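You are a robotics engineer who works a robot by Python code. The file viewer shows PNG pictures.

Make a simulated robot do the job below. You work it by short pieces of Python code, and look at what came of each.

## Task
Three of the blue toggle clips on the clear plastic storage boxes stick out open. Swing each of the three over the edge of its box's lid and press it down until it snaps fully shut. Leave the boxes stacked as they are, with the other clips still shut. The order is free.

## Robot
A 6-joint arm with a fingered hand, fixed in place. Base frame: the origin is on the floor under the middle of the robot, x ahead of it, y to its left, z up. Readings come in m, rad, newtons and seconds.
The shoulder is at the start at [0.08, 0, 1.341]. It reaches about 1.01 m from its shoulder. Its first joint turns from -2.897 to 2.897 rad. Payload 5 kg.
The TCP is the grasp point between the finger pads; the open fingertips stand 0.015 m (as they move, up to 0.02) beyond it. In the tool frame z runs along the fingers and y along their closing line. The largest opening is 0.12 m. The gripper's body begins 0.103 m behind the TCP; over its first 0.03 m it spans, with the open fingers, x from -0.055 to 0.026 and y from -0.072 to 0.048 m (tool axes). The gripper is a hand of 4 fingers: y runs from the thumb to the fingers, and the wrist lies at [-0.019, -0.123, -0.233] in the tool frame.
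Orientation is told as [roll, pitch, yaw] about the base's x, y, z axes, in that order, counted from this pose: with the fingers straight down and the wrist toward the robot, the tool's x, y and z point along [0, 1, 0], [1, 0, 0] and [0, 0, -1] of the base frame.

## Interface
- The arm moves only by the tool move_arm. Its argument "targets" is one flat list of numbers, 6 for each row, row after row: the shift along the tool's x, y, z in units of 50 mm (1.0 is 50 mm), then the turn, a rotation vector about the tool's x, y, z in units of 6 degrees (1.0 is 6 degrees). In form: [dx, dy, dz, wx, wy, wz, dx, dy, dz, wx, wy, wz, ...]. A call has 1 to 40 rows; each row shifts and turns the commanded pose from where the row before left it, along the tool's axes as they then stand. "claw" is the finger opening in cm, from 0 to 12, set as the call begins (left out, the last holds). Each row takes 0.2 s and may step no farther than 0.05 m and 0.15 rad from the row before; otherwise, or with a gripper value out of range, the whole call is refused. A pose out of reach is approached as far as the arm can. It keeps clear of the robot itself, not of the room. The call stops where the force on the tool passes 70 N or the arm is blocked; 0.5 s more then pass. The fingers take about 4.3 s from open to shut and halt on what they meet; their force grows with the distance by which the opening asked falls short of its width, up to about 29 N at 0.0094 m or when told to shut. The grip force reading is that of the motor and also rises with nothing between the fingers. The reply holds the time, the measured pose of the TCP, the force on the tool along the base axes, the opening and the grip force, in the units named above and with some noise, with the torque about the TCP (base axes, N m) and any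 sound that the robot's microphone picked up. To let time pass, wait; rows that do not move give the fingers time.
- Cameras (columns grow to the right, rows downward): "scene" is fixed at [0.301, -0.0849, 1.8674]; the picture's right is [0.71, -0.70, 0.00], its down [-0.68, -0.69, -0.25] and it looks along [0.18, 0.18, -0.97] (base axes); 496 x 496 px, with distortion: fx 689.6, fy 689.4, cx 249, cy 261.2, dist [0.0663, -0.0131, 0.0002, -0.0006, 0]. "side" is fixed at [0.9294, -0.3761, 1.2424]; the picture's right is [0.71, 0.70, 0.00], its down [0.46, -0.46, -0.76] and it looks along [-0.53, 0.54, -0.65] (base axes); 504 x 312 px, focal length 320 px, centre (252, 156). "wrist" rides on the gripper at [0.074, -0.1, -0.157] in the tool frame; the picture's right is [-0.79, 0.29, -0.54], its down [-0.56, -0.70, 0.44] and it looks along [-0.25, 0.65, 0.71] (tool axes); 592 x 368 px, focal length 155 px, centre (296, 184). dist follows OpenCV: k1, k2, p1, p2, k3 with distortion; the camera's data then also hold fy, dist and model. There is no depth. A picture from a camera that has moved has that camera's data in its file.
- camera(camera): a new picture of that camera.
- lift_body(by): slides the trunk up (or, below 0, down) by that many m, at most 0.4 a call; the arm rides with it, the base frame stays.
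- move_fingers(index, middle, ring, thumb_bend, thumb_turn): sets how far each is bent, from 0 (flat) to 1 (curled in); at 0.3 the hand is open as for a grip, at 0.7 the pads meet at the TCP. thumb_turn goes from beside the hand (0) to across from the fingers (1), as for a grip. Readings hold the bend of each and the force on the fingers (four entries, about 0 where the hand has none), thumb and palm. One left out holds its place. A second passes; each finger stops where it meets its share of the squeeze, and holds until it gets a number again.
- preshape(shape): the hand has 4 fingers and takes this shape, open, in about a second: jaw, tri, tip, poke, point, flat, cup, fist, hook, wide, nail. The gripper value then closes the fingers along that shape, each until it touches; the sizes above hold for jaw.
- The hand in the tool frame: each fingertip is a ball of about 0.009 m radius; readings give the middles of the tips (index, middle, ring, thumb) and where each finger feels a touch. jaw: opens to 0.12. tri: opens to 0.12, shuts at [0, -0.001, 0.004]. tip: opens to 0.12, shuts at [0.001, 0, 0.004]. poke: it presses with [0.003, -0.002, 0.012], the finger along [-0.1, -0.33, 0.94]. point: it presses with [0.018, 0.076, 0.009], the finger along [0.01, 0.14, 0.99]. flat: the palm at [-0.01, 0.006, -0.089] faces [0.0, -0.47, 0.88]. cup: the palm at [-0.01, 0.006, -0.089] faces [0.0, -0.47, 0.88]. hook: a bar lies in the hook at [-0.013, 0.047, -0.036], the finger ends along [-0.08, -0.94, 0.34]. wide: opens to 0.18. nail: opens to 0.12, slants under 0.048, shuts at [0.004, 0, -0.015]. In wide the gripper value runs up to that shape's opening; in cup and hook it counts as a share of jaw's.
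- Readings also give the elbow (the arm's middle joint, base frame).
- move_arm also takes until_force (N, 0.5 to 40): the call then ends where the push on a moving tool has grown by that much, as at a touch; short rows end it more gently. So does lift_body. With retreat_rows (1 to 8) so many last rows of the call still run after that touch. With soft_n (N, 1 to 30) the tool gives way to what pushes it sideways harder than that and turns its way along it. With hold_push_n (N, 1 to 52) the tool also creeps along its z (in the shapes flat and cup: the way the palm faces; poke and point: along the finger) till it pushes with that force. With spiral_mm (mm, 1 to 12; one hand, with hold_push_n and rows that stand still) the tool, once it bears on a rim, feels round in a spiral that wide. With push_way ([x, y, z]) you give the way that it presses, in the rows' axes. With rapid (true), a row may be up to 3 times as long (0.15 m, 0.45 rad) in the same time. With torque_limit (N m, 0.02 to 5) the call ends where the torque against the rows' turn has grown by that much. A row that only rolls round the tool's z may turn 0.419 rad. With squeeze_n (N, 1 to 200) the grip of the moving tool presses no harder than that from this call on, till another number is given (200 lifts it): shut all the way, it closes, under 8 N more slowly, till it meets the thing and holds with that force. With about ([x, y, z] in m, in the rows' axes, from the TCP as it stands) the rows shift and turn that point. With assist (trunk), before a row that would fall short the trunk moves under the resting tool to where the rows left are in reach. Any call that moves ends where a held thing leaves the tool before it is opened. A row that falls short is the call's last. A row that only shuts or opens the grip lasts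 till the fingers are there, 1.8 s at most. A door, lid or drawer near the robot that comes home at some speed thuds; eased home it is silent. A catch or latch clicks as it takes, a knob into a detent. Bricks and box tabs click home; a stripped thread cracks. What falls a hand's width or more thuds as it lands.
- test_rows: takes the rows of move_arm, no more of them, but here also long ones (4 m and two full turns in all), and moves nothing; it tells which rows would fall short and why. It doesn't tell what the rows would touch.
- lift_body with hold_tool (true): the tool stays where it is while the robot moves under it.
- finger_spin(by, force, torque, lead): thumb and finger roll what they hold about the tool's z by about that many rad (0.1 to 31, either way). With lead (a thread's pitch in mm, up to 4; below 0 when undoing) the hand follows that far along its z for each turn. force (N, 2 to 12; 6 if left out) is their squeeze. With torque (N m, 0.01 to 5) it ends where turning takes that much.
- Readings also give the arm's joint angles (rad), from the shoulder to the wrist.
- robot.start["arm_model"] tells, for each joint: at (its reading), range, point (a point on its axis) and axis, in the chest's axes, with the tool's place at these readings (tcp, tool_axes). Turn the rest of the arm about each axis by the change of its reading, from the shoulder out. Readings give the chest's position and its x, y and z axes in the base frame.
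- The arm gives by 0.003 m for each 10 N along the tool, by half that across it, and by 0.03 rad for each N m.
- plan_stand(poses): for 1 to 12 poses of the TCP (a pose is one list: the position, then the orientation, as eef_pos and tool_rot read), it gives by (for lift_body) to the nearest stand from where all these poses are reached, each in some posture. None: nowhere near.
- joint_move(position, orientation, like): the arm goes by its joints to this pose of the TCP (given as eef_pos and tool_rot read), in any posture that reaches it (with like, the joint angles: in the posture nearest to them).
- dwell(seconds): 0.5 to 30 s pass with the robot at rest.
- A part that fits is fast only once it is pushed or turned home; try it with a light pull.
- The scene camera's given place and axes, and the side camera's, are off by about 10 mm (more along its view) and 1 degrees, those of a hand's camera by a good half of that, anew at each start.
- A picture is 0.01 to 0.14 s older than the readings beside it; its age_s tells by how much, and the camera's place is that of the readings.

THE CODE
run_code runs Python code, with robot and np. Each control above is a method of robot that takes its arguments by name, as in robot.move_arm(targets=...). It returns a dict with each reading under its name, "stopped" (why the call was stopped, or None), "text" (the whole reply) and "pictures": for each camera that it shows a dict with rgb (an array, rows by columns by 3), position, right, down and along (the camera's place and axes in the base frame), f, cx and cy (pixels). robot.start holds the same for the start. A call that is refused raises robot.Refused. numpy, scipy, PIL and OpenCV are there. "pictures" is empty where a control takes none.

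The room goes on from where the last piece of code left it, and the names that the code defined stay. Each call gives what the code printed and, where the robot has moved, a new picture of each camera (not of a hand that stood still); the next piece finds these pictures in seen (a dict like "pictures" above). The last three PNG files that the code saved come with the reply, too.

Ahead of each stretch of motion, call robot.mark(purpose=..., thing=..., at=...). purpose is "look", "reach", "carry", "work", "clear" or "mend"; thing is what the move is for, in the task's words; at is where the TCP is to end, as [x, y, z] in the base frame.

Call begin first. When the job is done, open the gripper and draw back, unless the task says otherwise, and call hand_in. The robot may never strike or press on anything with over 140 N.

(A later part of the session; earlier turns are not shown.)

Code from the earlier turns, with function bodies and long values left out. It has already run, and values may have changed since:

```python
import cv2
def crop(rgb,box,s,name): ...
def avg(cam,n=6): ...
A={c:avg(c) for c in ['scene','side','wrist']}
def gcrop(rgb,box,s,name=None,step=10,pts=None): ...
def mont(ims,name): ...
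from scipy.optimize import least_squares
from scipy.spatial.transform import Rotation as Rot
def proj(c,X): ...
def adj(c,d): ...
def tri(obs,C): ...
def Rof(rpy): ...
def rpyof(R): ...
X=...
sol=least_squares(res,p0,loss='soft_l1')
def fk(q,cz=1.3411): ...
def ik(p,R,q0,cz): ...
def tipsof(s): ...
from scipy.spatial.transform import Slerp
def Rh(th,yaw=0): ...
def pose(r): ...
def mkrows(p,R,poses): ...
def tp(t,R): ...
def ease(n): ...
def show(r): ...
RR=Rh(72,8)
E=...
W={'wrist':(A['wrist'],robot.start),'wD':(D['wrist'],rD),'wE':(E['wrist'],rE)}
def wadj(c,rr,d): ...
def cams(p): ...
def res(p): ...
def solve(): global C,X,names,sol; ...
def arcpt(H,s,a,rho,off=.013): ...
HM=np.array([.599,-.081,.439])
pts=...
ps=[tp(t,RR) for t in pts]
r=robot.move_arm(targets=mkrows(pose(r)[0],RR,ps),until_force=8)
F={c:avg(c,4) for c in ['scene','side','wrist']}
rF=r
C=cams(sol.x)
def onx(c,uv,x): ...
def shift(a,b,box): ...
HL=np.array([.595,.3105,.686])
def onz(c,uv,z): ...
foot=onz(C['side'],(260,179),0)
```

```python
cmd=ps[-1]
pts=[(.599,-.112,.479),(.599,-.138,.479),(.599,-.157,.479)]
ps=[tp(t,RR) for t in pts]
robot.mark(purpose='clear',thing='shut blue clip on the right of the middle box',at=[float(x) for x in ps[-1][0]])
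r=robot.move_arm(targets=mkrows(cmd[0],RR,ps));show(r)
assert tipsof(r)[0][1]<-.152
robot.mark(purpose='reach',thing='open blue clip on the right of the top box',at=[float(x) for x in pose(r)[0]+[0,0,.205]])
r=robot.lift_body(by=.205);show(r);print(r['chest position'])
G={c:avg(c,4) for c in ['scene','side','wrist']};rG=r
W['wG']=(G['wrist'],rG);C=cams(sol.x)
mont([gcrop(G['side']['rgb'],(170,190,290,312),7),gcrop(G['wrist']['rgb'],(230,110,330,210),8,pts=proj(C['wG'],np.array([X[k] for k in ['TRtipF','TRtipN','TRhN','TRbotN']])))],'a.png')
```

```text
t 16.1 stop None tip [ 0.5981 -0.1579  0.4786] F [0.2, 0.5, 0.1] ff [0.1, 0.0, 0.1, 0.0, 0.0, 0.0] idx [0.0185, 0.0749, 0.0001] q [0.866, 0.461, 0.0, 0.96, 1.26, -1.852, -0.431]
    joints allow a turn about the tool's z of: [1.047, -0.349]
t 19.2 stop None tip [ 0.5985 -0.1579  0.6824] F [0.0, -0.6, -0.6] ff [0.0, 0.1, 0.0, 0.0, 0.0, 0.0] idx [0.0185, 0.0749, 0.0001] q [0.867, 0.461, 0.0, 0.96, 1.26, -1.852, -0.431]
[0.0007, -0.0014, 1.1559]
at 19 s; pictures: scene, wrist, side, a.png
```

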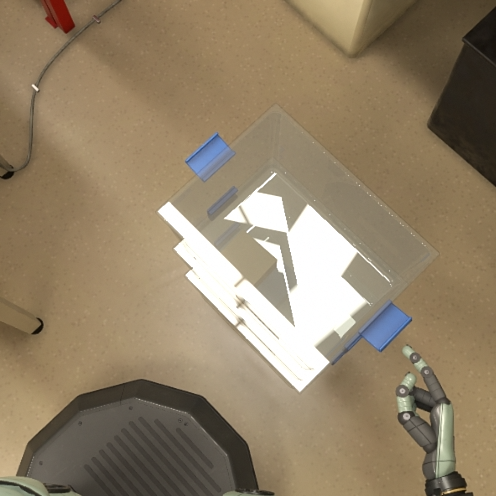

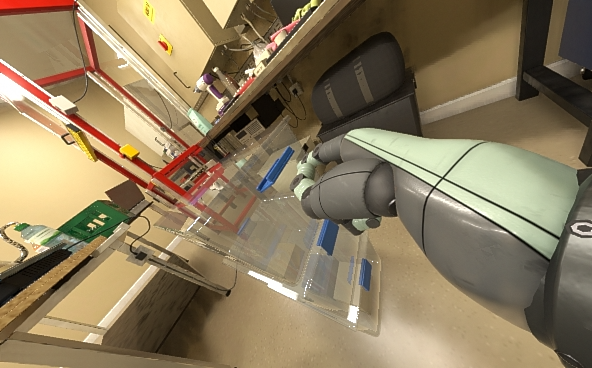

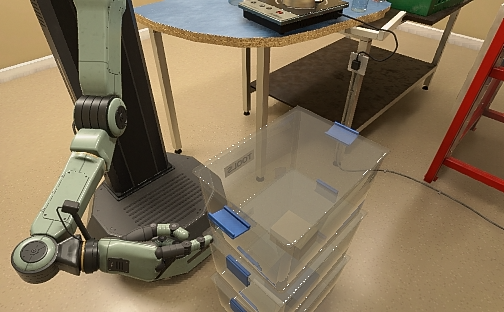

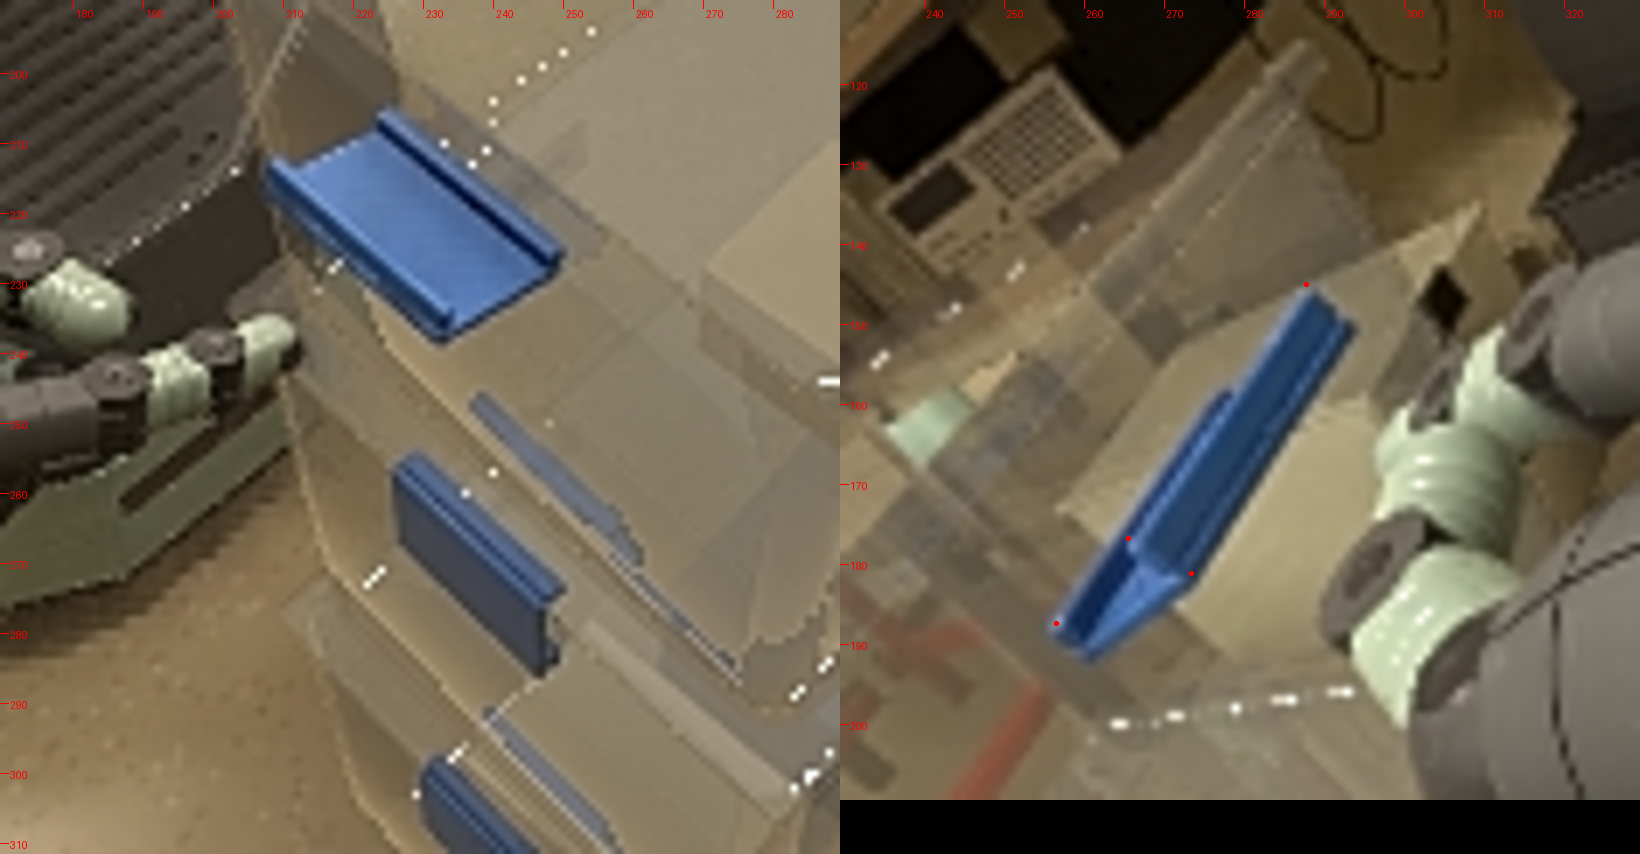

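```python
HT=np.array([.599,-.0805,.6845])
pts=[np.array([.599,-.146,.677]),np.array([.599,-.131,.673])]+[arcpt(HT,-1,a,.037+.003*a/90) for a in (8,20,32,44,56,66,74,80,85,90)]
ps=[tp(t,RR) for t in pts]
robot.mark(purpose='work',thing='open blue clip on the right of the top box',at=[float(x) for x in ps[-1][0]])
r=robot.move_arm(targets=mkrows(pose(r)[0],RR,ps),until_force=8);show(r);print(pts[-1])
Hh={c:avg(c,4) for c in ['scene','side','wrist']};rH=r
mont([gcrop(Hh['side']['rgb'],(190,175,280,312),7),gcrop(Hh['wrist']['rgb'],(240,110,340,210),8)],'a.png')
print(shift(A['scene']['rgb'],Hh['scene']['rgb'],(175,125,245,185)))
```

```text
t 23.7 stop None tip [ 0.5997 -0.0948  0.7258] F [-0.8, -2.5, -2.0] ff [3.7, 0.0, 0.1, 0.1, 0.1, 0.0] idx [0.0178, 0.0766, -0.0002] q [0.784, 0.298, 0.0, 1.346, 1.326, -1.826, -0.182]
    touch: [[0.0235, 0.0833, 0.0071], -, -, -]
    joints allow a turn about the tool's z of: [0.873, -0.698]
[ 0.599  -0.0935  0.7245]
[-8.6242 -7.6505]
at 24 s; pictures: scene, wrist, side, a.png
```

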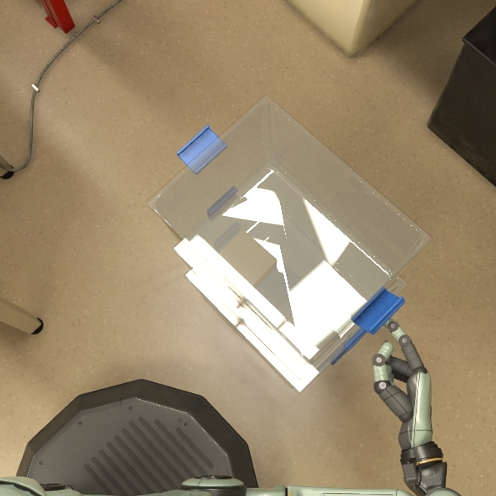

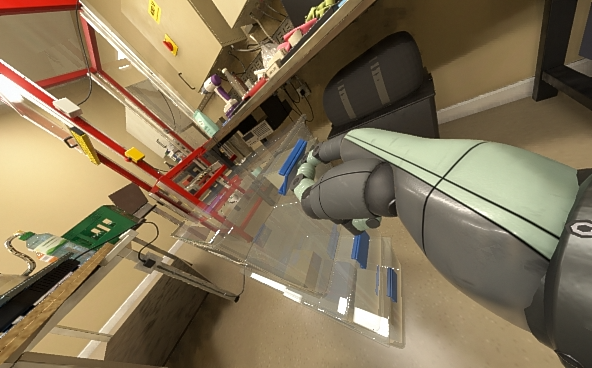

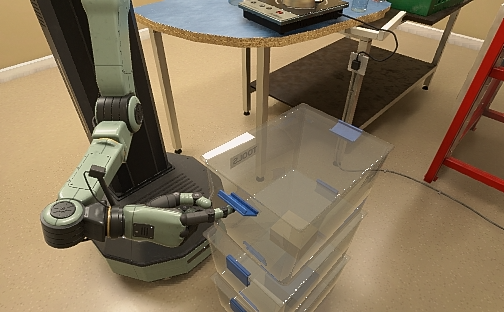

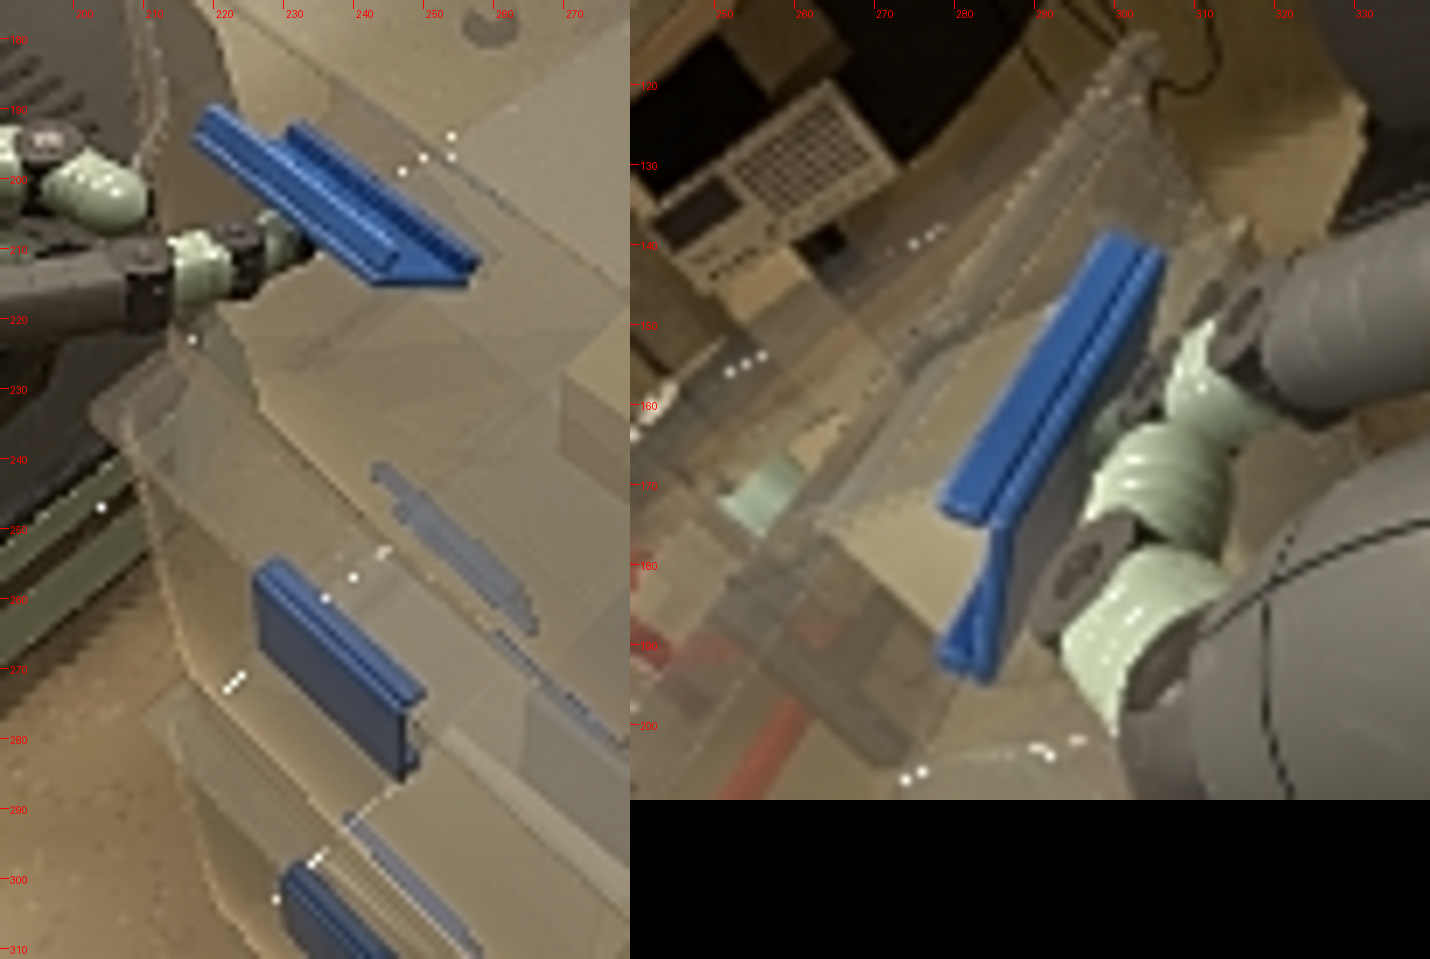

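```python
W['wH']=(Hh['wrist'],rH);C=cams(sol.x)
for n,o in dict(tipN=dict(side=(220,189.5),wH=(278.5,173)),tipF=dict(side=(246.5,210.5),wH=(299.5,138.5)),botN=dict(side=(216.8,194.3),wH=(287,175)),botF=dict(side=(242.8,215),wH=(306.5,141.5)),hN=dict(side=(231.5,192),wH=(278,191.5))).items(): print(n,*tri(o,C))
L=[robot.camera(camera='side') for _ in range(12)]
print(L[0].keys())
if 'wrist_force' in L[0]:
    print(np.mean([l['wrist_force'] for l in L],0),np.std([l['wrist_force'] for l in L],0),np.mean([l['finger forces'] for l in L],0),L[-1]['time'])
mont([gcrop(Hh['scene']['rgb'],(165,115,250,230),8),gcrop(Hh['side']['rgb'],(305,105,400,205),9)],'a.png')
mont([gcrop(G['side']['rgb'],(180,90,410,312),4,step=20),gcrop(Hh['side']['rgb'],(180,90,410,312),4,step=20)],'b.png')
gcrop(Hh['wrist']['rgb'],(140,100,420,360),5,'c.png',step=20)
```

```text
tipN [ 0.5623 -0.0892  0.748 ] [-0.0179  0.1113 -0.0721 -0.0037]
tipF [ 0.6419 -0.09    0.7493] [ 0.0651 -0.2297  0.2007  0.0104]
botN [ 0.5627 -0.0992  0.7409] [-0.0506  0.2376 -0.1544 -0.008 ]
botF [ 0.6401 -0.0988  0.7407] [-0.0344  0.1044 -0.0912 -0.0048]
hN [ 0.5617 -0.0575  0.7159] [ 0.0174 -0.106   0.0763  0.0039]
dict_keys(['stopped', 'text', 'taken', 'pictures'])
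at 24 s; pictures: a.png, b.png, c.png
```

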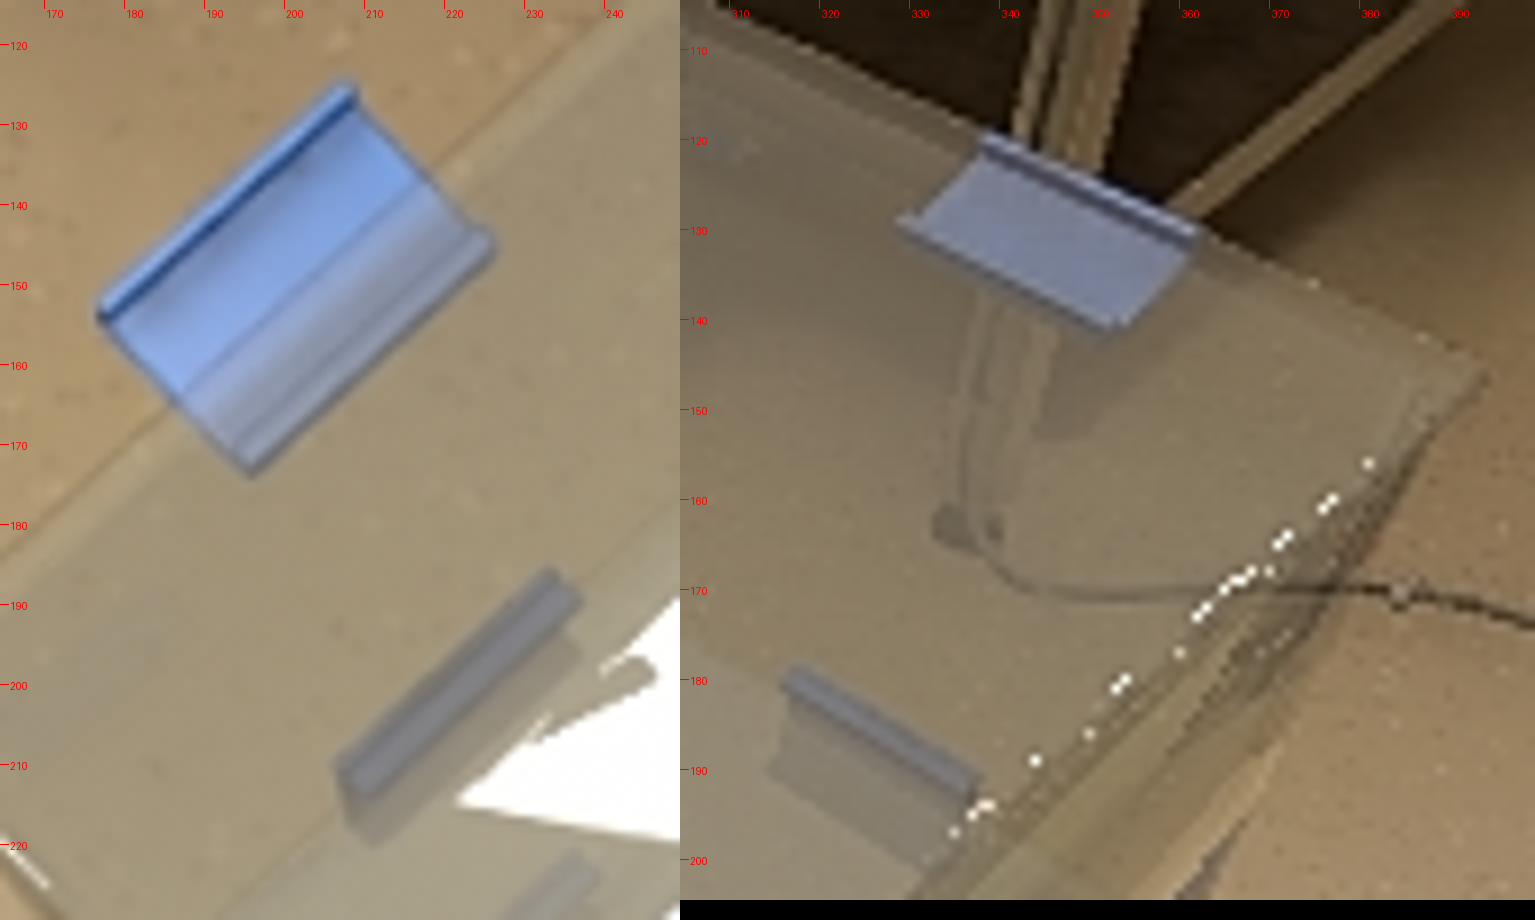

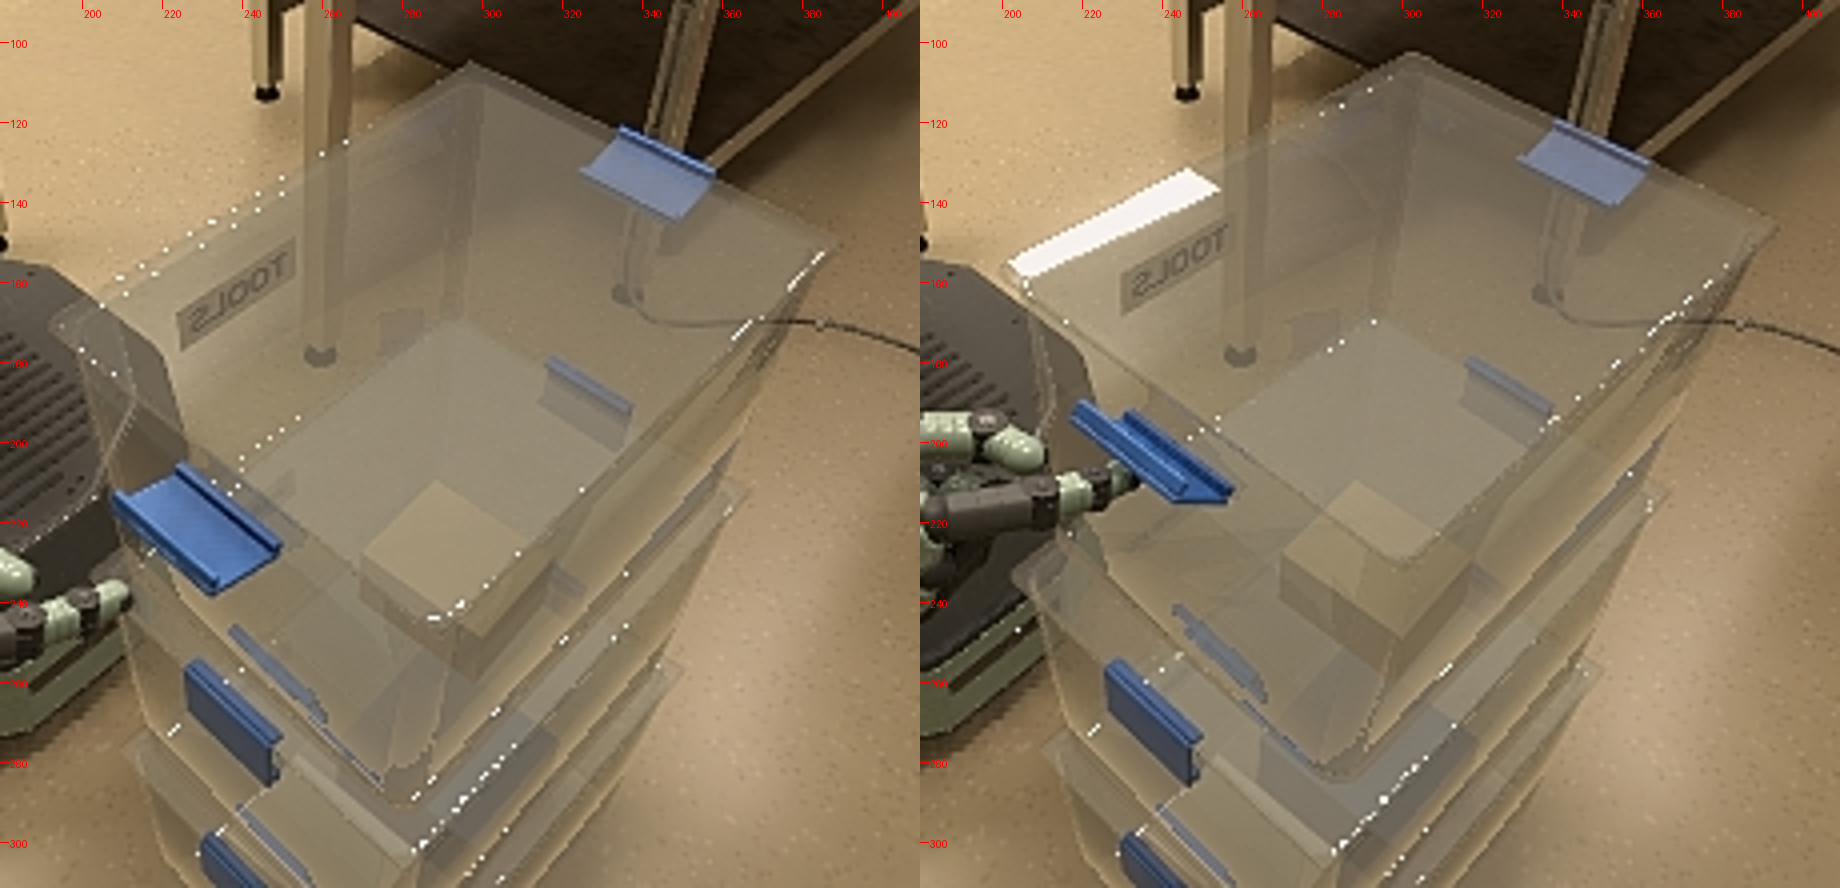

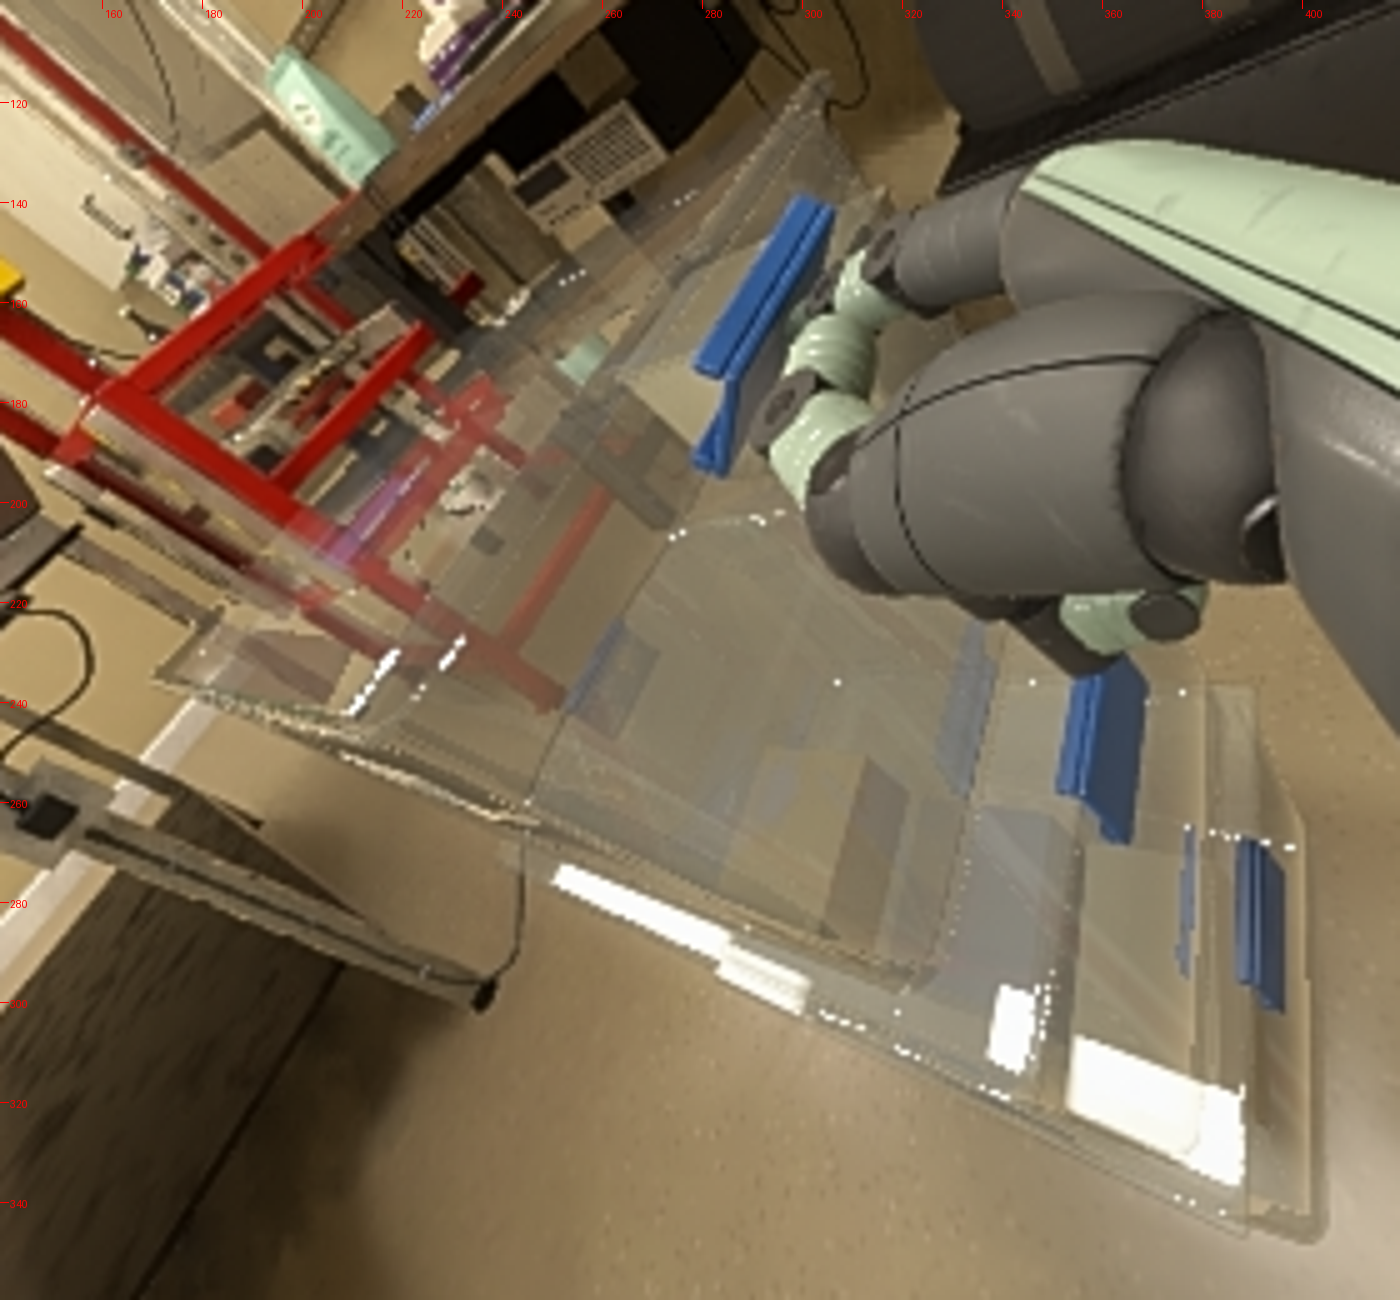

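```python
cmd=ps[-1]
a=np.array(pts[-1]);b=np.array([.599,-.1105,.698]);c=np.array([.599,-.117,.679])
pts=[a+(b-a)*s for s in np.linspace(0,1,9)[1:]]+[b+(c-b)*s for s in (.25,.5,.75,1)]+[np.array([.599,-.126,.674]),np.array([.599,-.145,.676]),np.array([.599,-.165,.684]),np.array([.599,-.18,.692])]
ps=[tp(t,RR) for t in pts]
robot.mark(purpose='mend',thing='top storage box, tilted by the push on its clip',at=[float(x) for x in ps[-1][0]])
r=robot.move_arm(targets=mkrows(cmd[0],RR,ps));show(r)
I={c:avg(c,6) for c in ['scene','side','wrist']};rI=r
print(shift(A['scene']['rgb'],I['scene']['rgb'],(170,120,245,185)),shift(G['scene']['rgb'],I['scene']['rgb'],(362,295,420,358)),shift(A['scene']['rgb'],I['scene']['rgb'],(200,183,245,222)))
mont([gcrop(G['side']['rgb'],(180,90,410,312),4,step=20),gcrop(I['side']['rgb'],(180,90,410,312),4,step=20)],'a.png')
gcrop(I['wrist']['rgb'],(130,100,320,260),7,'b.png',step=20)
```

```text
t 27.3 stop None tip [ 0.5984 -0.1822  0.6911] F [0.2, 0.9, -0.1] ff [0.0, 0.0, 0.0, 0.0, 0.0, 0.1] idx [0.0169, 0.0749, -0.0006] q [0.892, 0.513, 0.0, 0.902, 1.253, -1.873, -0.443]
    joints allow a turn about the tool's z of: [0.873, -0.349]
[-3.2436 -3.0433] [-3.9137 -6.043 ] [-1.0567 -0.2561]
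at 27 s; pictures: scene, wrist, side, a.png, b.png
```

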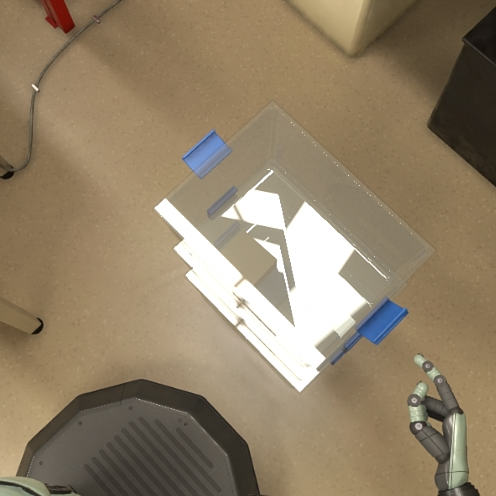

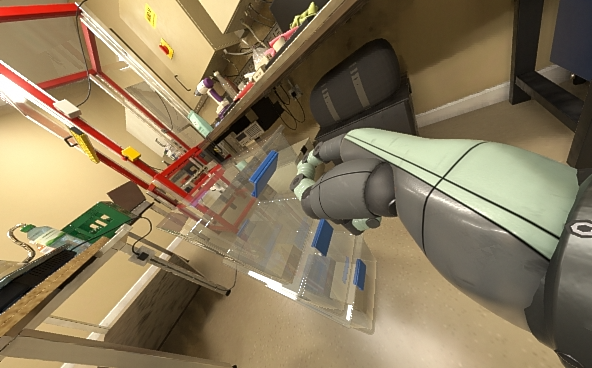

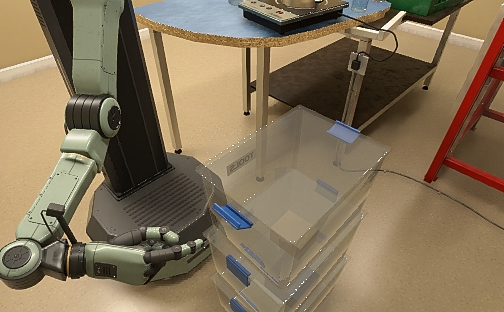

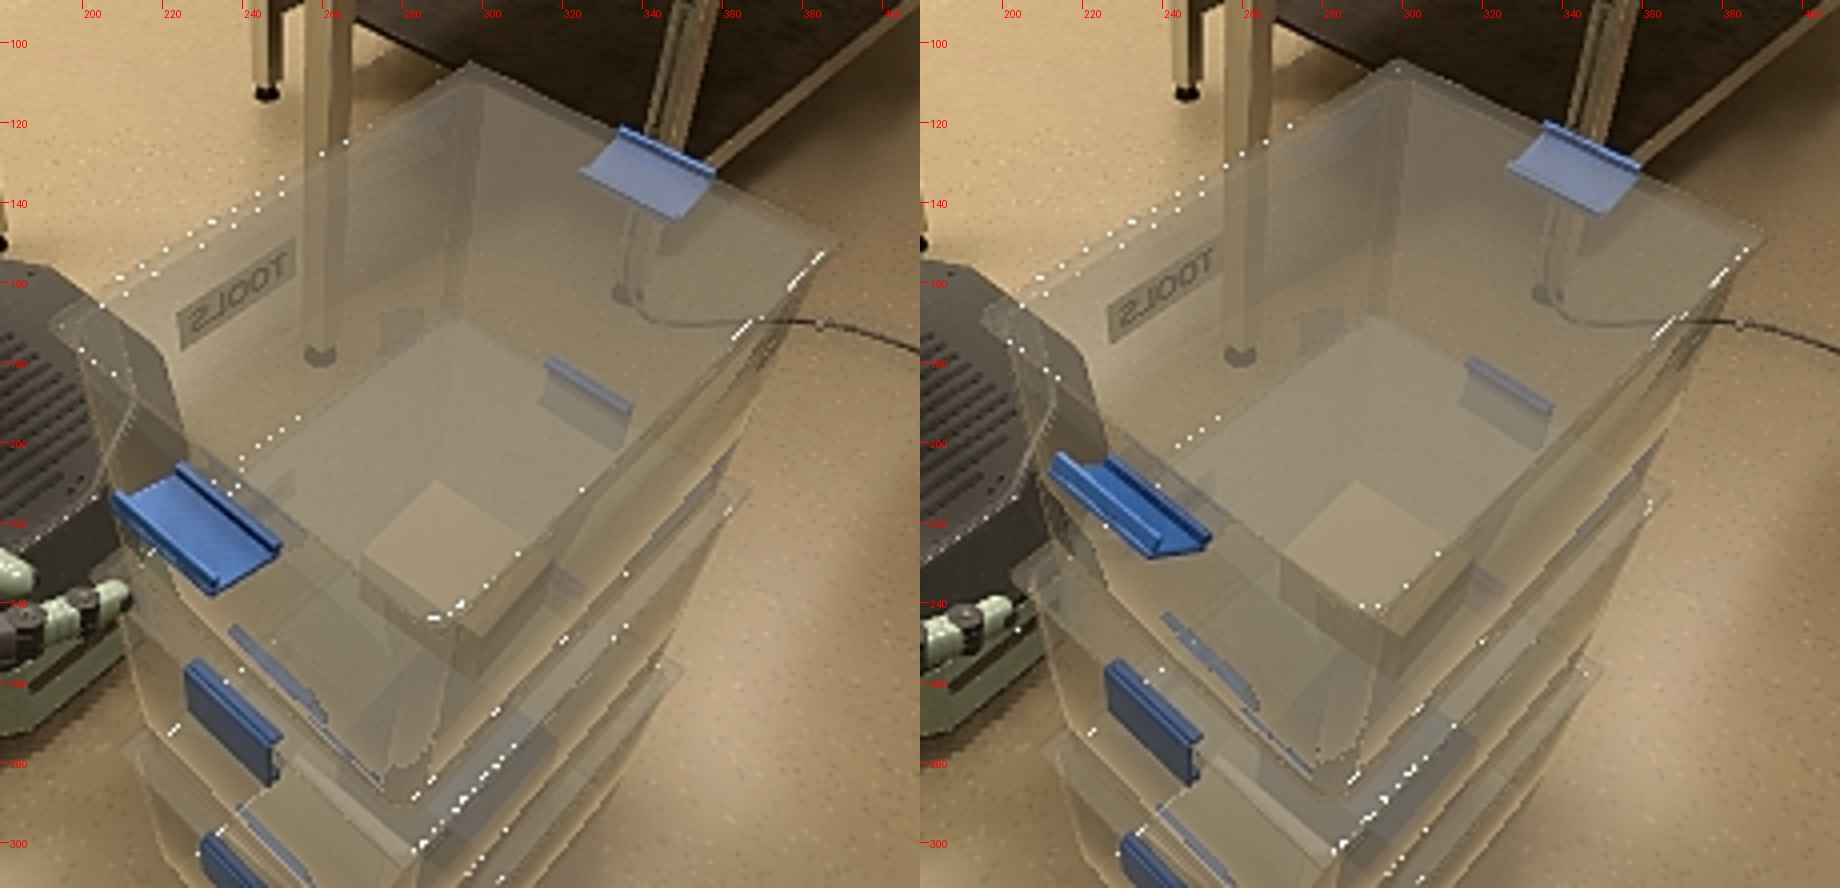

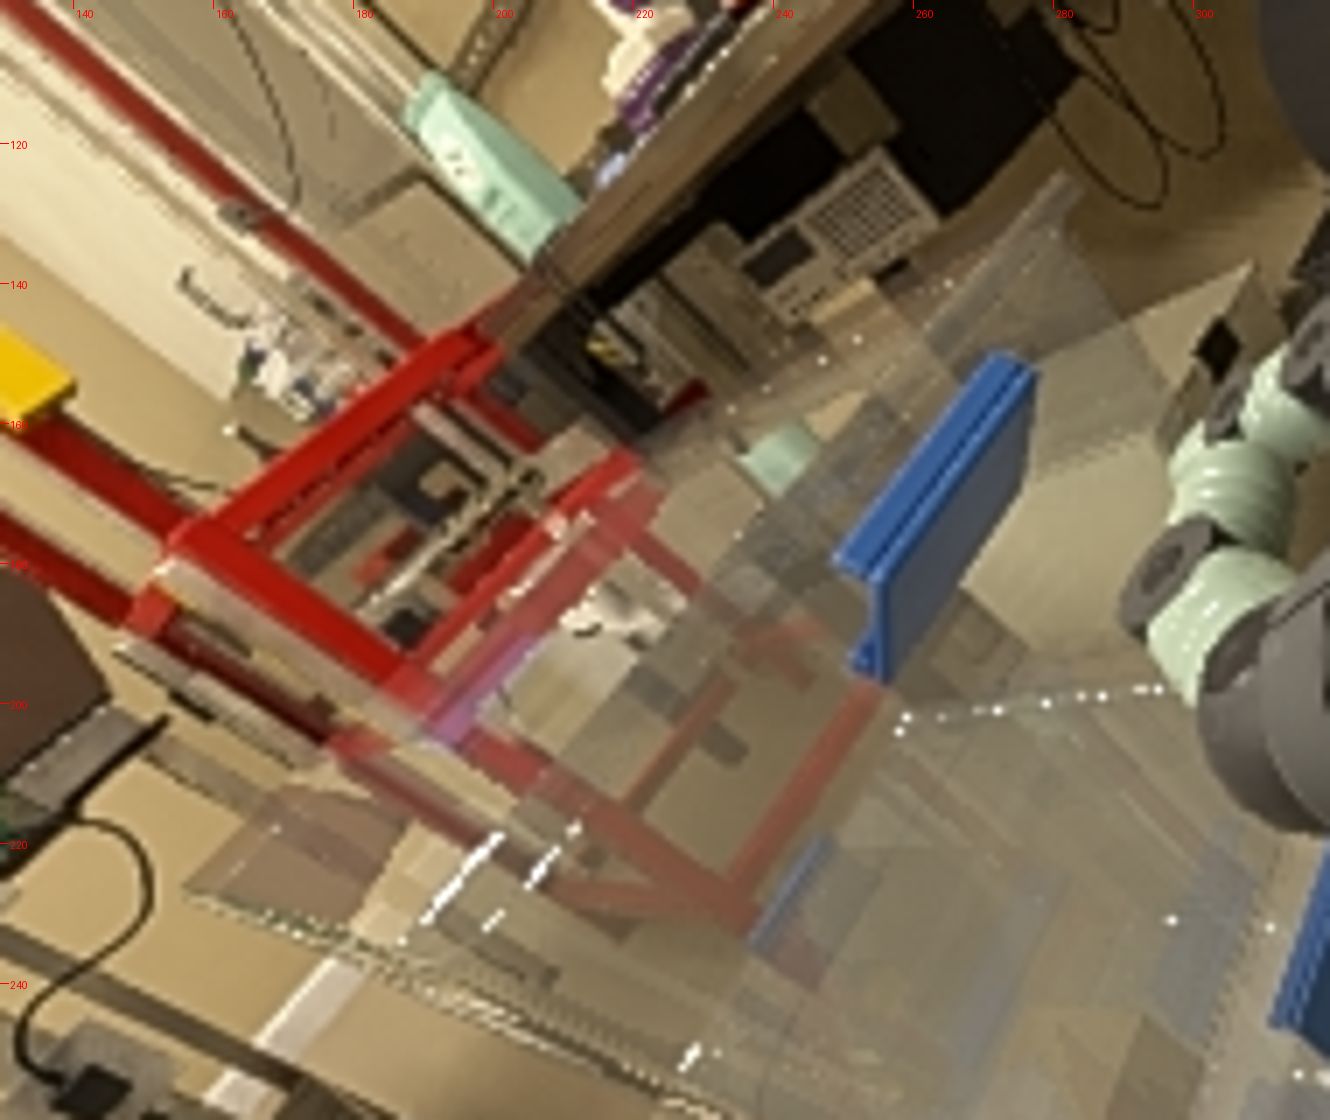

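```python
W['wI']=(I['wrist'],rI);C=cams(sol.x)
mont([gcrop(I['side']['rgb'],(200,190,270,240),11),gcrop(I['scene']['rgb'],(345,285,420,355),10)],'a.png')
for n,o in dict(tipN=dict(side=(214.3,202.7),wI=(248.8,179)),tipF=dict(side=(240,224),wI=(272,149.8)),botN=dict(side=(211.5,207.5),wI=(256,182)),botF=dict(side=(236.7,229),wI=(278,152.5)),hN=dict(side=(226.5,203.3),wI=(251,193.5))).items(): print(n,*tri(o,C))
print('lid top',onx(C['wI'],(281,124),.746),onx(C['wG'],(287,114.5),.746),onx(C['wI'],(155.5,226.5),.454))
def Rp(s,g,phi=0):
    g=np.radians(g);y=np.array([0,s*np.cos(g),-np.sin(g)]);z=np.array([0,-s*np.sin(g),-np.cos(g)])
    z=np.cos(np.radians(phi))*z+np.sin(np.radians(phi))*np.array([1,0,0])
    return np.stack([np.cross(y,z),y,z],1)
TH=np.array([0,-.026,.006])
for cz in (1.156,1.22,1.26,1.30):
  for phi in (0,10):
    for s,g,t,q0 in [(-1,33,(.61,-.052,.743),[.3,.4,0,1.9,0,-1.9,-1.7]),(1,40,(.59,.30,.743),[-.6,.7,0,1,0,-1.8,1.2])]:
        R_=Rp(s,g,phi);q,e=ik(np.array(t)-R_@TH,R_,q0,cz);print(cz,phi,s,q.round(2),round(e,4),fk(q,cz)[2][[3,5]].round(2).tolist())
```

```text
tipN [ 0.562  -0.1073  0.7209] [ 0.0055  0.1006 -0.0739  0.0038]
tipF [ 0.6404 -0.1074  0.7202] [-0.011   0.133  -0.1287  0.0078]
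botN [ 0.562  -0.116   0.7116] [ 0.0078  0.4186 -0.3091  0.0167]
botF [ 0.6395 -0.1161  0.7109] [-0.0346  0.2981 -0.2889  0.0181]
hN [ 0.5613 -0.0738  0.6907] [ 0.0015  0.0312 -0.025   0.0013]
lid top [ 0.746  -0.0735  0.7308] [ 0.746  -0.0802  0.7298] [0.454  0.4063 0.7203]
1.156 0 -1 [ 0.2   0.43  0.    1.72 -0.06 -2.01  1.32] 0.0575 [[0.28, -0.04, 0.8], [0.58, -0.1, 0.95]]
1.156 0 1 [-0.62  0.81  0.    1.13 -0.05 -1.97 -0.97] 0.0 [[0.34, 0.19, 0.9], [0.61, 0.38, 0.99]]
1.156 10 -1 [ 0.21  0.36  0.    1.87 -0.04 -2.01  1.44] 0.0305 [[0.25, -0.04, 0.79], [0.54, -0.1, 0.97]]
1.156 10 1 [-0.66  0.71  0.    1.31 -0.13 -1.94 -1.07] 0.0 [[0.31, 0.18, 0.87], [0.57, 0.38, 0.99]]
1.22 0 -1 [ 0.2   0.41  0.    1.64 -0.07 -2.01  1.34] 0.0144 [[0.28, -0.04, 0.86], [0.59, -0.1, 0.99]]
1.22 0 1 [-0.62  0.77  0.    1.01 -0.04 -1.81 -0.96] 0.0 [[0.33, 0.18, 0.95], [0.61, 0.38, 0.99]]
1.22 10 -1 [ 0.2   0.33  0.    1.79 -0.05 -1.96  1.44] 0.0 [[0.24, -0.03, 0.85], [0.55, -0.1, 0.99]]
1.22 10 1 [-0.66  0.67  0.    1.21 -0.12 -1.79 -1.05] 0.0 [[0.3, 0.17, 0.92], [0.57, 0.38, 0.99]]
1.26 0 -1 [ 0.2   0.39  0.    1.58 -0.07 -1.96  1.35] 0.0 [[0.27, -0.04, 0.9], [0.59, -0.1, 1.0]]
1.26 0 1 [-0.62  0.76  0.    0.91 -0.04 -1.7  -0.95] 0.0 [[0.33, 0.18, 0.99], [0.61, 0.38, 0.99]]
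1.26 10 -1 [ 0.2   0.29  0.    1.71 -0.05 -1.86  1.45] 0.0 [[0.23, -0.03, 0.88], [0.55, -0.1, 0.99]]
1.26 10 1 [-0.66  0.65  0.    1.12 -0.12 -1.69 -1.04] 0.0 [[0.3, 0.17, 0.96], [0.57, 0.38, 0.99]]
1.3 0 -1 [ 0.2   0.37  0.    1.49 -0.07 -1.85  1.36] 0.0 [[0.26, -0.04, 0.93], [0.59, -0.1, 1.0]]
1.3 0 1 [-0.62  0.78  0.    0.77 -0.04 -1.57 -0.95] 0.0 [[0.33, 0.18, 1.04], [0.61, 0.38, 0.99]]
1.3 10 -1 [ 0.2   0.27  0.    1.63 -0.05 -1.75  1.46] 0.0 [[0.22, -0.03, 0.92], [0.55, -0.1, 0.99]]
1.3 10 1 [-0.66  0.65  0.    1.01 -0.12 -1.57 -1.02] 0.0 [[0.3, 0.17, 1.0], [0.57, 0.38, 0.99]]
at 27 s; pictures: a.png
```

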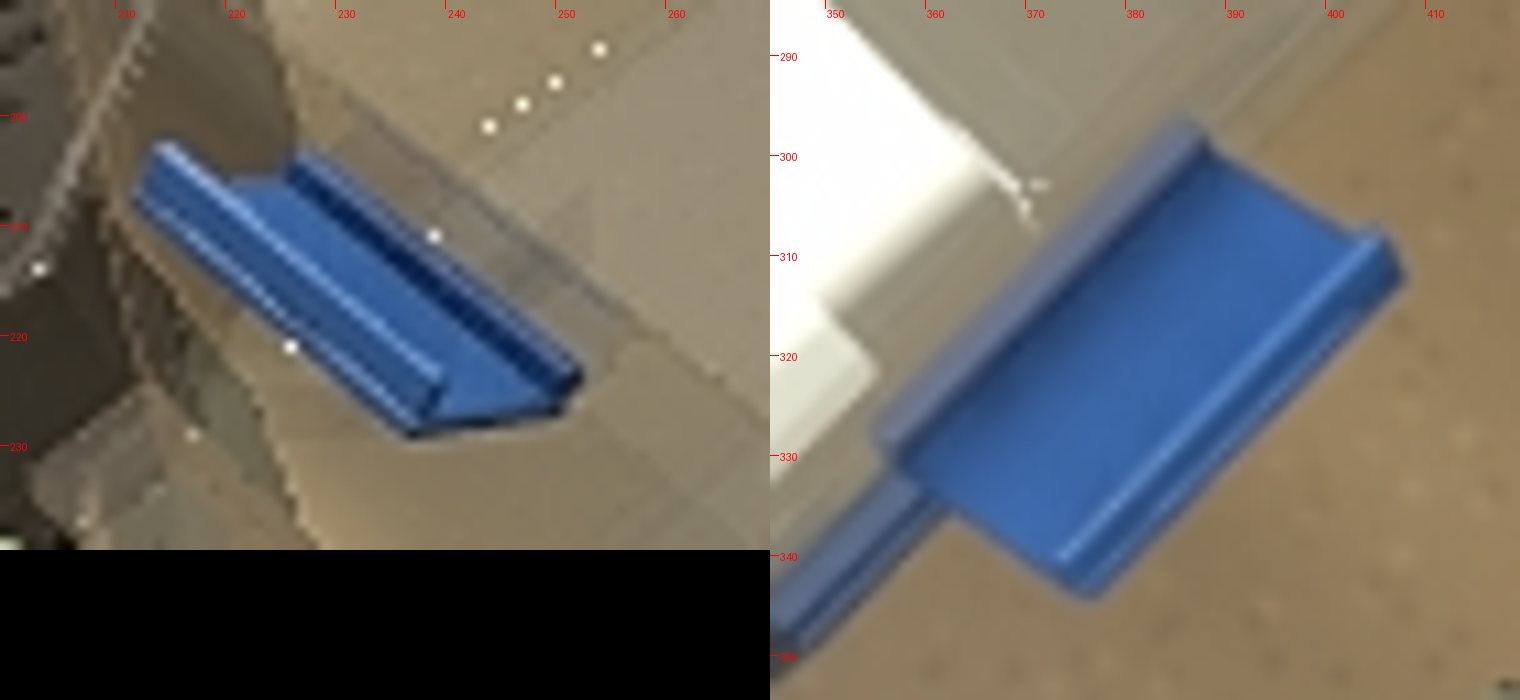

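```python
R2=Rp(-1,33)
robot.mark(purpose='reach',thing='open blue clip on the right of the top box',at=[float(x) for x in pose(r)[0]+[0,0,.135]])
r=robot.move_fingers(index=.3,middle=.3,ring=.3,thumb_bend=.59,thumb_turn=.97);print(r['bend'],r['fingertips'],r['finger forces'],r['time'])
r=robot.lift_body(by=.135);print(r['text'])
```

```text
[0.31, 0.84, 0.85, 0.59, 1.0] [[0.0076, 0.0681, 0.0041], [-0.0135, -0.0012, -0.0371], [-0.0347, -0.0057, -0.0439], [0.0065, -0.0225, 0.0019]] [0.1, 0.0, 0.0, 0.1, 0.0, 0.1] 28.5
time: 30.7
eef_pos: [0.5254, -0.1953, 0.8101]
tool_rot: [1.253, 0.001, 0.137]
wrist_force: [-0.1, 0.2, -0.2]
torque: [0.01, -0.03, 0.0]
grip_width: 0.0808
gripper_force: 0.0
shape: fingers
bend: [0.3, 0.39, 0.49, 0.5, 0.99]
finger forces: [0.0, 0.1, 0.0, 0.1, 0.1, 0.0]
fingertips: [[0.0076, 0.0681, 0.0041], [-0.0147, 0.0565, 0.0006], [-0.0349, 0.0437, -0.0067], [0.0047, -0.0264, 0.0042]]
joint angles: [0.892, 0.513, 0.0, 0.902, 1.253, -1.873, -0.445]
elbow: [0.2262, -0.1805, 0.9544]
trunk travel left (down, up): [-0.571, 0.269]
chest position: [0.0001, -0.0008, 1.2925]
chest axes: [[1.0, 0.0, -0.0002], [0.0, 1.0, 0.0002], [0.0002, -0.0002, 1.0]]
at 31 s; pictures: scene, wrist, side
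```

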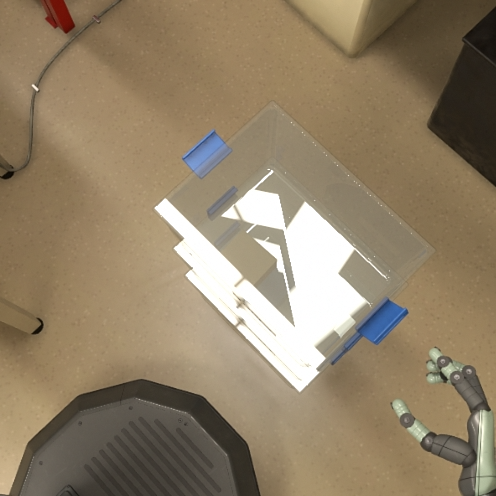

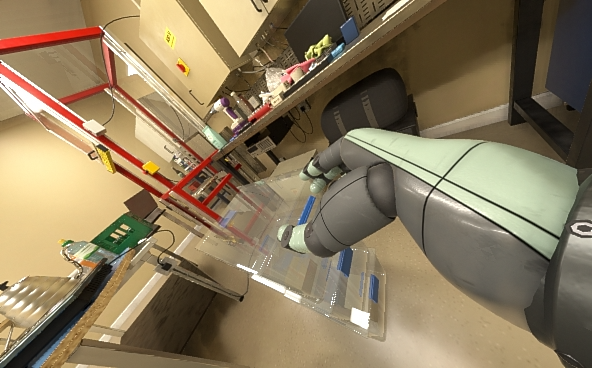

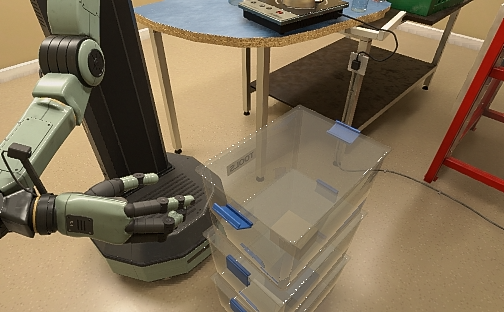

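```python
TH=np.array([.003,-.027,.005])
tR=np.array([.613,-.053,.742])
p,R=pose(r);p1=tR-R2@TH-.022*R2[:,2]+[0,0,.008]
sl=Slerp([0,1],Rot.from_matrix([R,R2]))
def bez(P,s):
    P=np.array(P,float)
    while len(P)>1:P=P[:-1]*(1-s)+P[1:]*s
    return P[0]
ps=[(bez([p,p1-.06*R2[:,2]-[.01,0,0],p1],min(s,1)),sl(min(s,1)).as_matrix()) for s in ease(17)]
FT=np.array([[.0076,.068,.004],[-.0134,.069,.0054],[-.036,.069,0],TH])
for a,b in ps[::2]:print((a+FT@b.T).round(3).tolist())
rows=mkrows(p,R,ps);tt=robot.test_rows(targets=rows);print(tt['text'])
if tt['text'].startswith('every row'):
    robot.mark(purpose='reach',thing='open blue clip on the right of the top box',at=[float(x) for x in p1])
    r=robot.move_arm(targets=rows);print(r['text']);print(tipsof(r),p1,rpyof(R2))
    J={c:avg(c,4) for c in ['scene','side','wrist']};rJ=r
    mont([gcrop(J['side']['rgb'],(170,150,280,260),7),gcrop(J['wrist']['rgb'],(220,150,360,290),6)],'a.png')
```

```text
[[0.596, -0.178, 0.813], [0.597, -0.183, 0.793], [0.598, -0.196, 0.774], [0.502, -0.189, 0.812]]
[[0.613, -0.171, 0.802], [0.611, -0.177, 0.782], [0.607, -0.191, 0.763], [0.519, -0.169, 0.814]]
[[0.627, -0.164, 0.788], [0.62, -0.172, 0.769], [0.612, -0.186, 0.753], [0.537, -0.148, 0.815]]
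[[0.636, -0.16, 0.774], [0.625, -0.168, 0.757], [0.612, -0.182, 0.744], [0.555, -0.129, 0.812]]
[[0.639, -0.157, 0.76], [0.625, -0.164, 0.746], [0.608, -0.176, 0.736], [0.57, -0.111, 0.808]]
[[0.638, -0.154, 0.747], [0.621, -0.16, 0.736], [0.601, -0.17, 0.73], [0.585, -0.096, 0.8]]
[[0.633, -0.151, 0.735], [0.613, -0.155, 0.727], [0.592, -0.163, 0.725], [0.597, -0.082, 0.79]]
[[0.624, -0.148, 0.724], [0.603, -0.149, 0.72], [0.581, -0.154, 0.722], [0.608, -0.071, 0.777]]
[[0.618, -0.145, 0.718], [0.597, -0.145, 0.716], [0.574, -0.148, 0.72], [0.613, -0.065, 0.768]]
every row is in reach
fingertips at the last pose, as now bent (base frame): [[0.617, -0.146, 0.718], [0.595, -0.138, 0.727], [0.574, -0.131, 0.74], [0.614, -0.066, 0.77]]
time: 34.6
eef_pos: [0.6082, -0.089, 0.7581]
tool_rot: [0.001, 0.579, -1.565]
wrist_force: [-0.4, 0.3, -1.0]
torque: [0.04, 0.01, -0.03]
grip_width: 0.0807
gripper_force: 0.1
shape: fingers
bend: [0.3, 0.3, 0.3, 0.5, 0.98]
finger forces: [0.0, 0.0, 0.0, 0.0, 0.0, 0.0]
fingertips: [[0.0076, 0.0681, 0.0041], [-0.0141, 0.0693, 0.0042], [-0.0363, 0.0686, 0.0004], [0.0047, -0.0264, 0.0042]]
joint angles: [0.222, 0.396, 0.0, 1.557, -0.068, -1.936, 1.319]
elbow: [0.2681, -0.0421, 0.9291]
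joints allow a turn about the tool's z of: [0.175, -2.967]
trunk travel left (down, up): [-0.571, 0.269]
chest position: [0.0, -0.0006, 1.2925]
chest axes: [[1.0, 0.0, -0.0001], [0.0, 1.0, 0.0001], [0.0001, -0.0001, 1.0]]
[[ 0.6161 -0.1437  0.7174]
 [ 0.5944 -0.1448  0.7167]
 [ 0.5722 -0.1464  0.7202]
 [ 0.6128 -0.0646  0.769 ]] [ 0.61   -0.0903  0.7579] [ 0.      0.576  -1.5708]
at 35 s; pictures: scene, wrist, side, a.png
```

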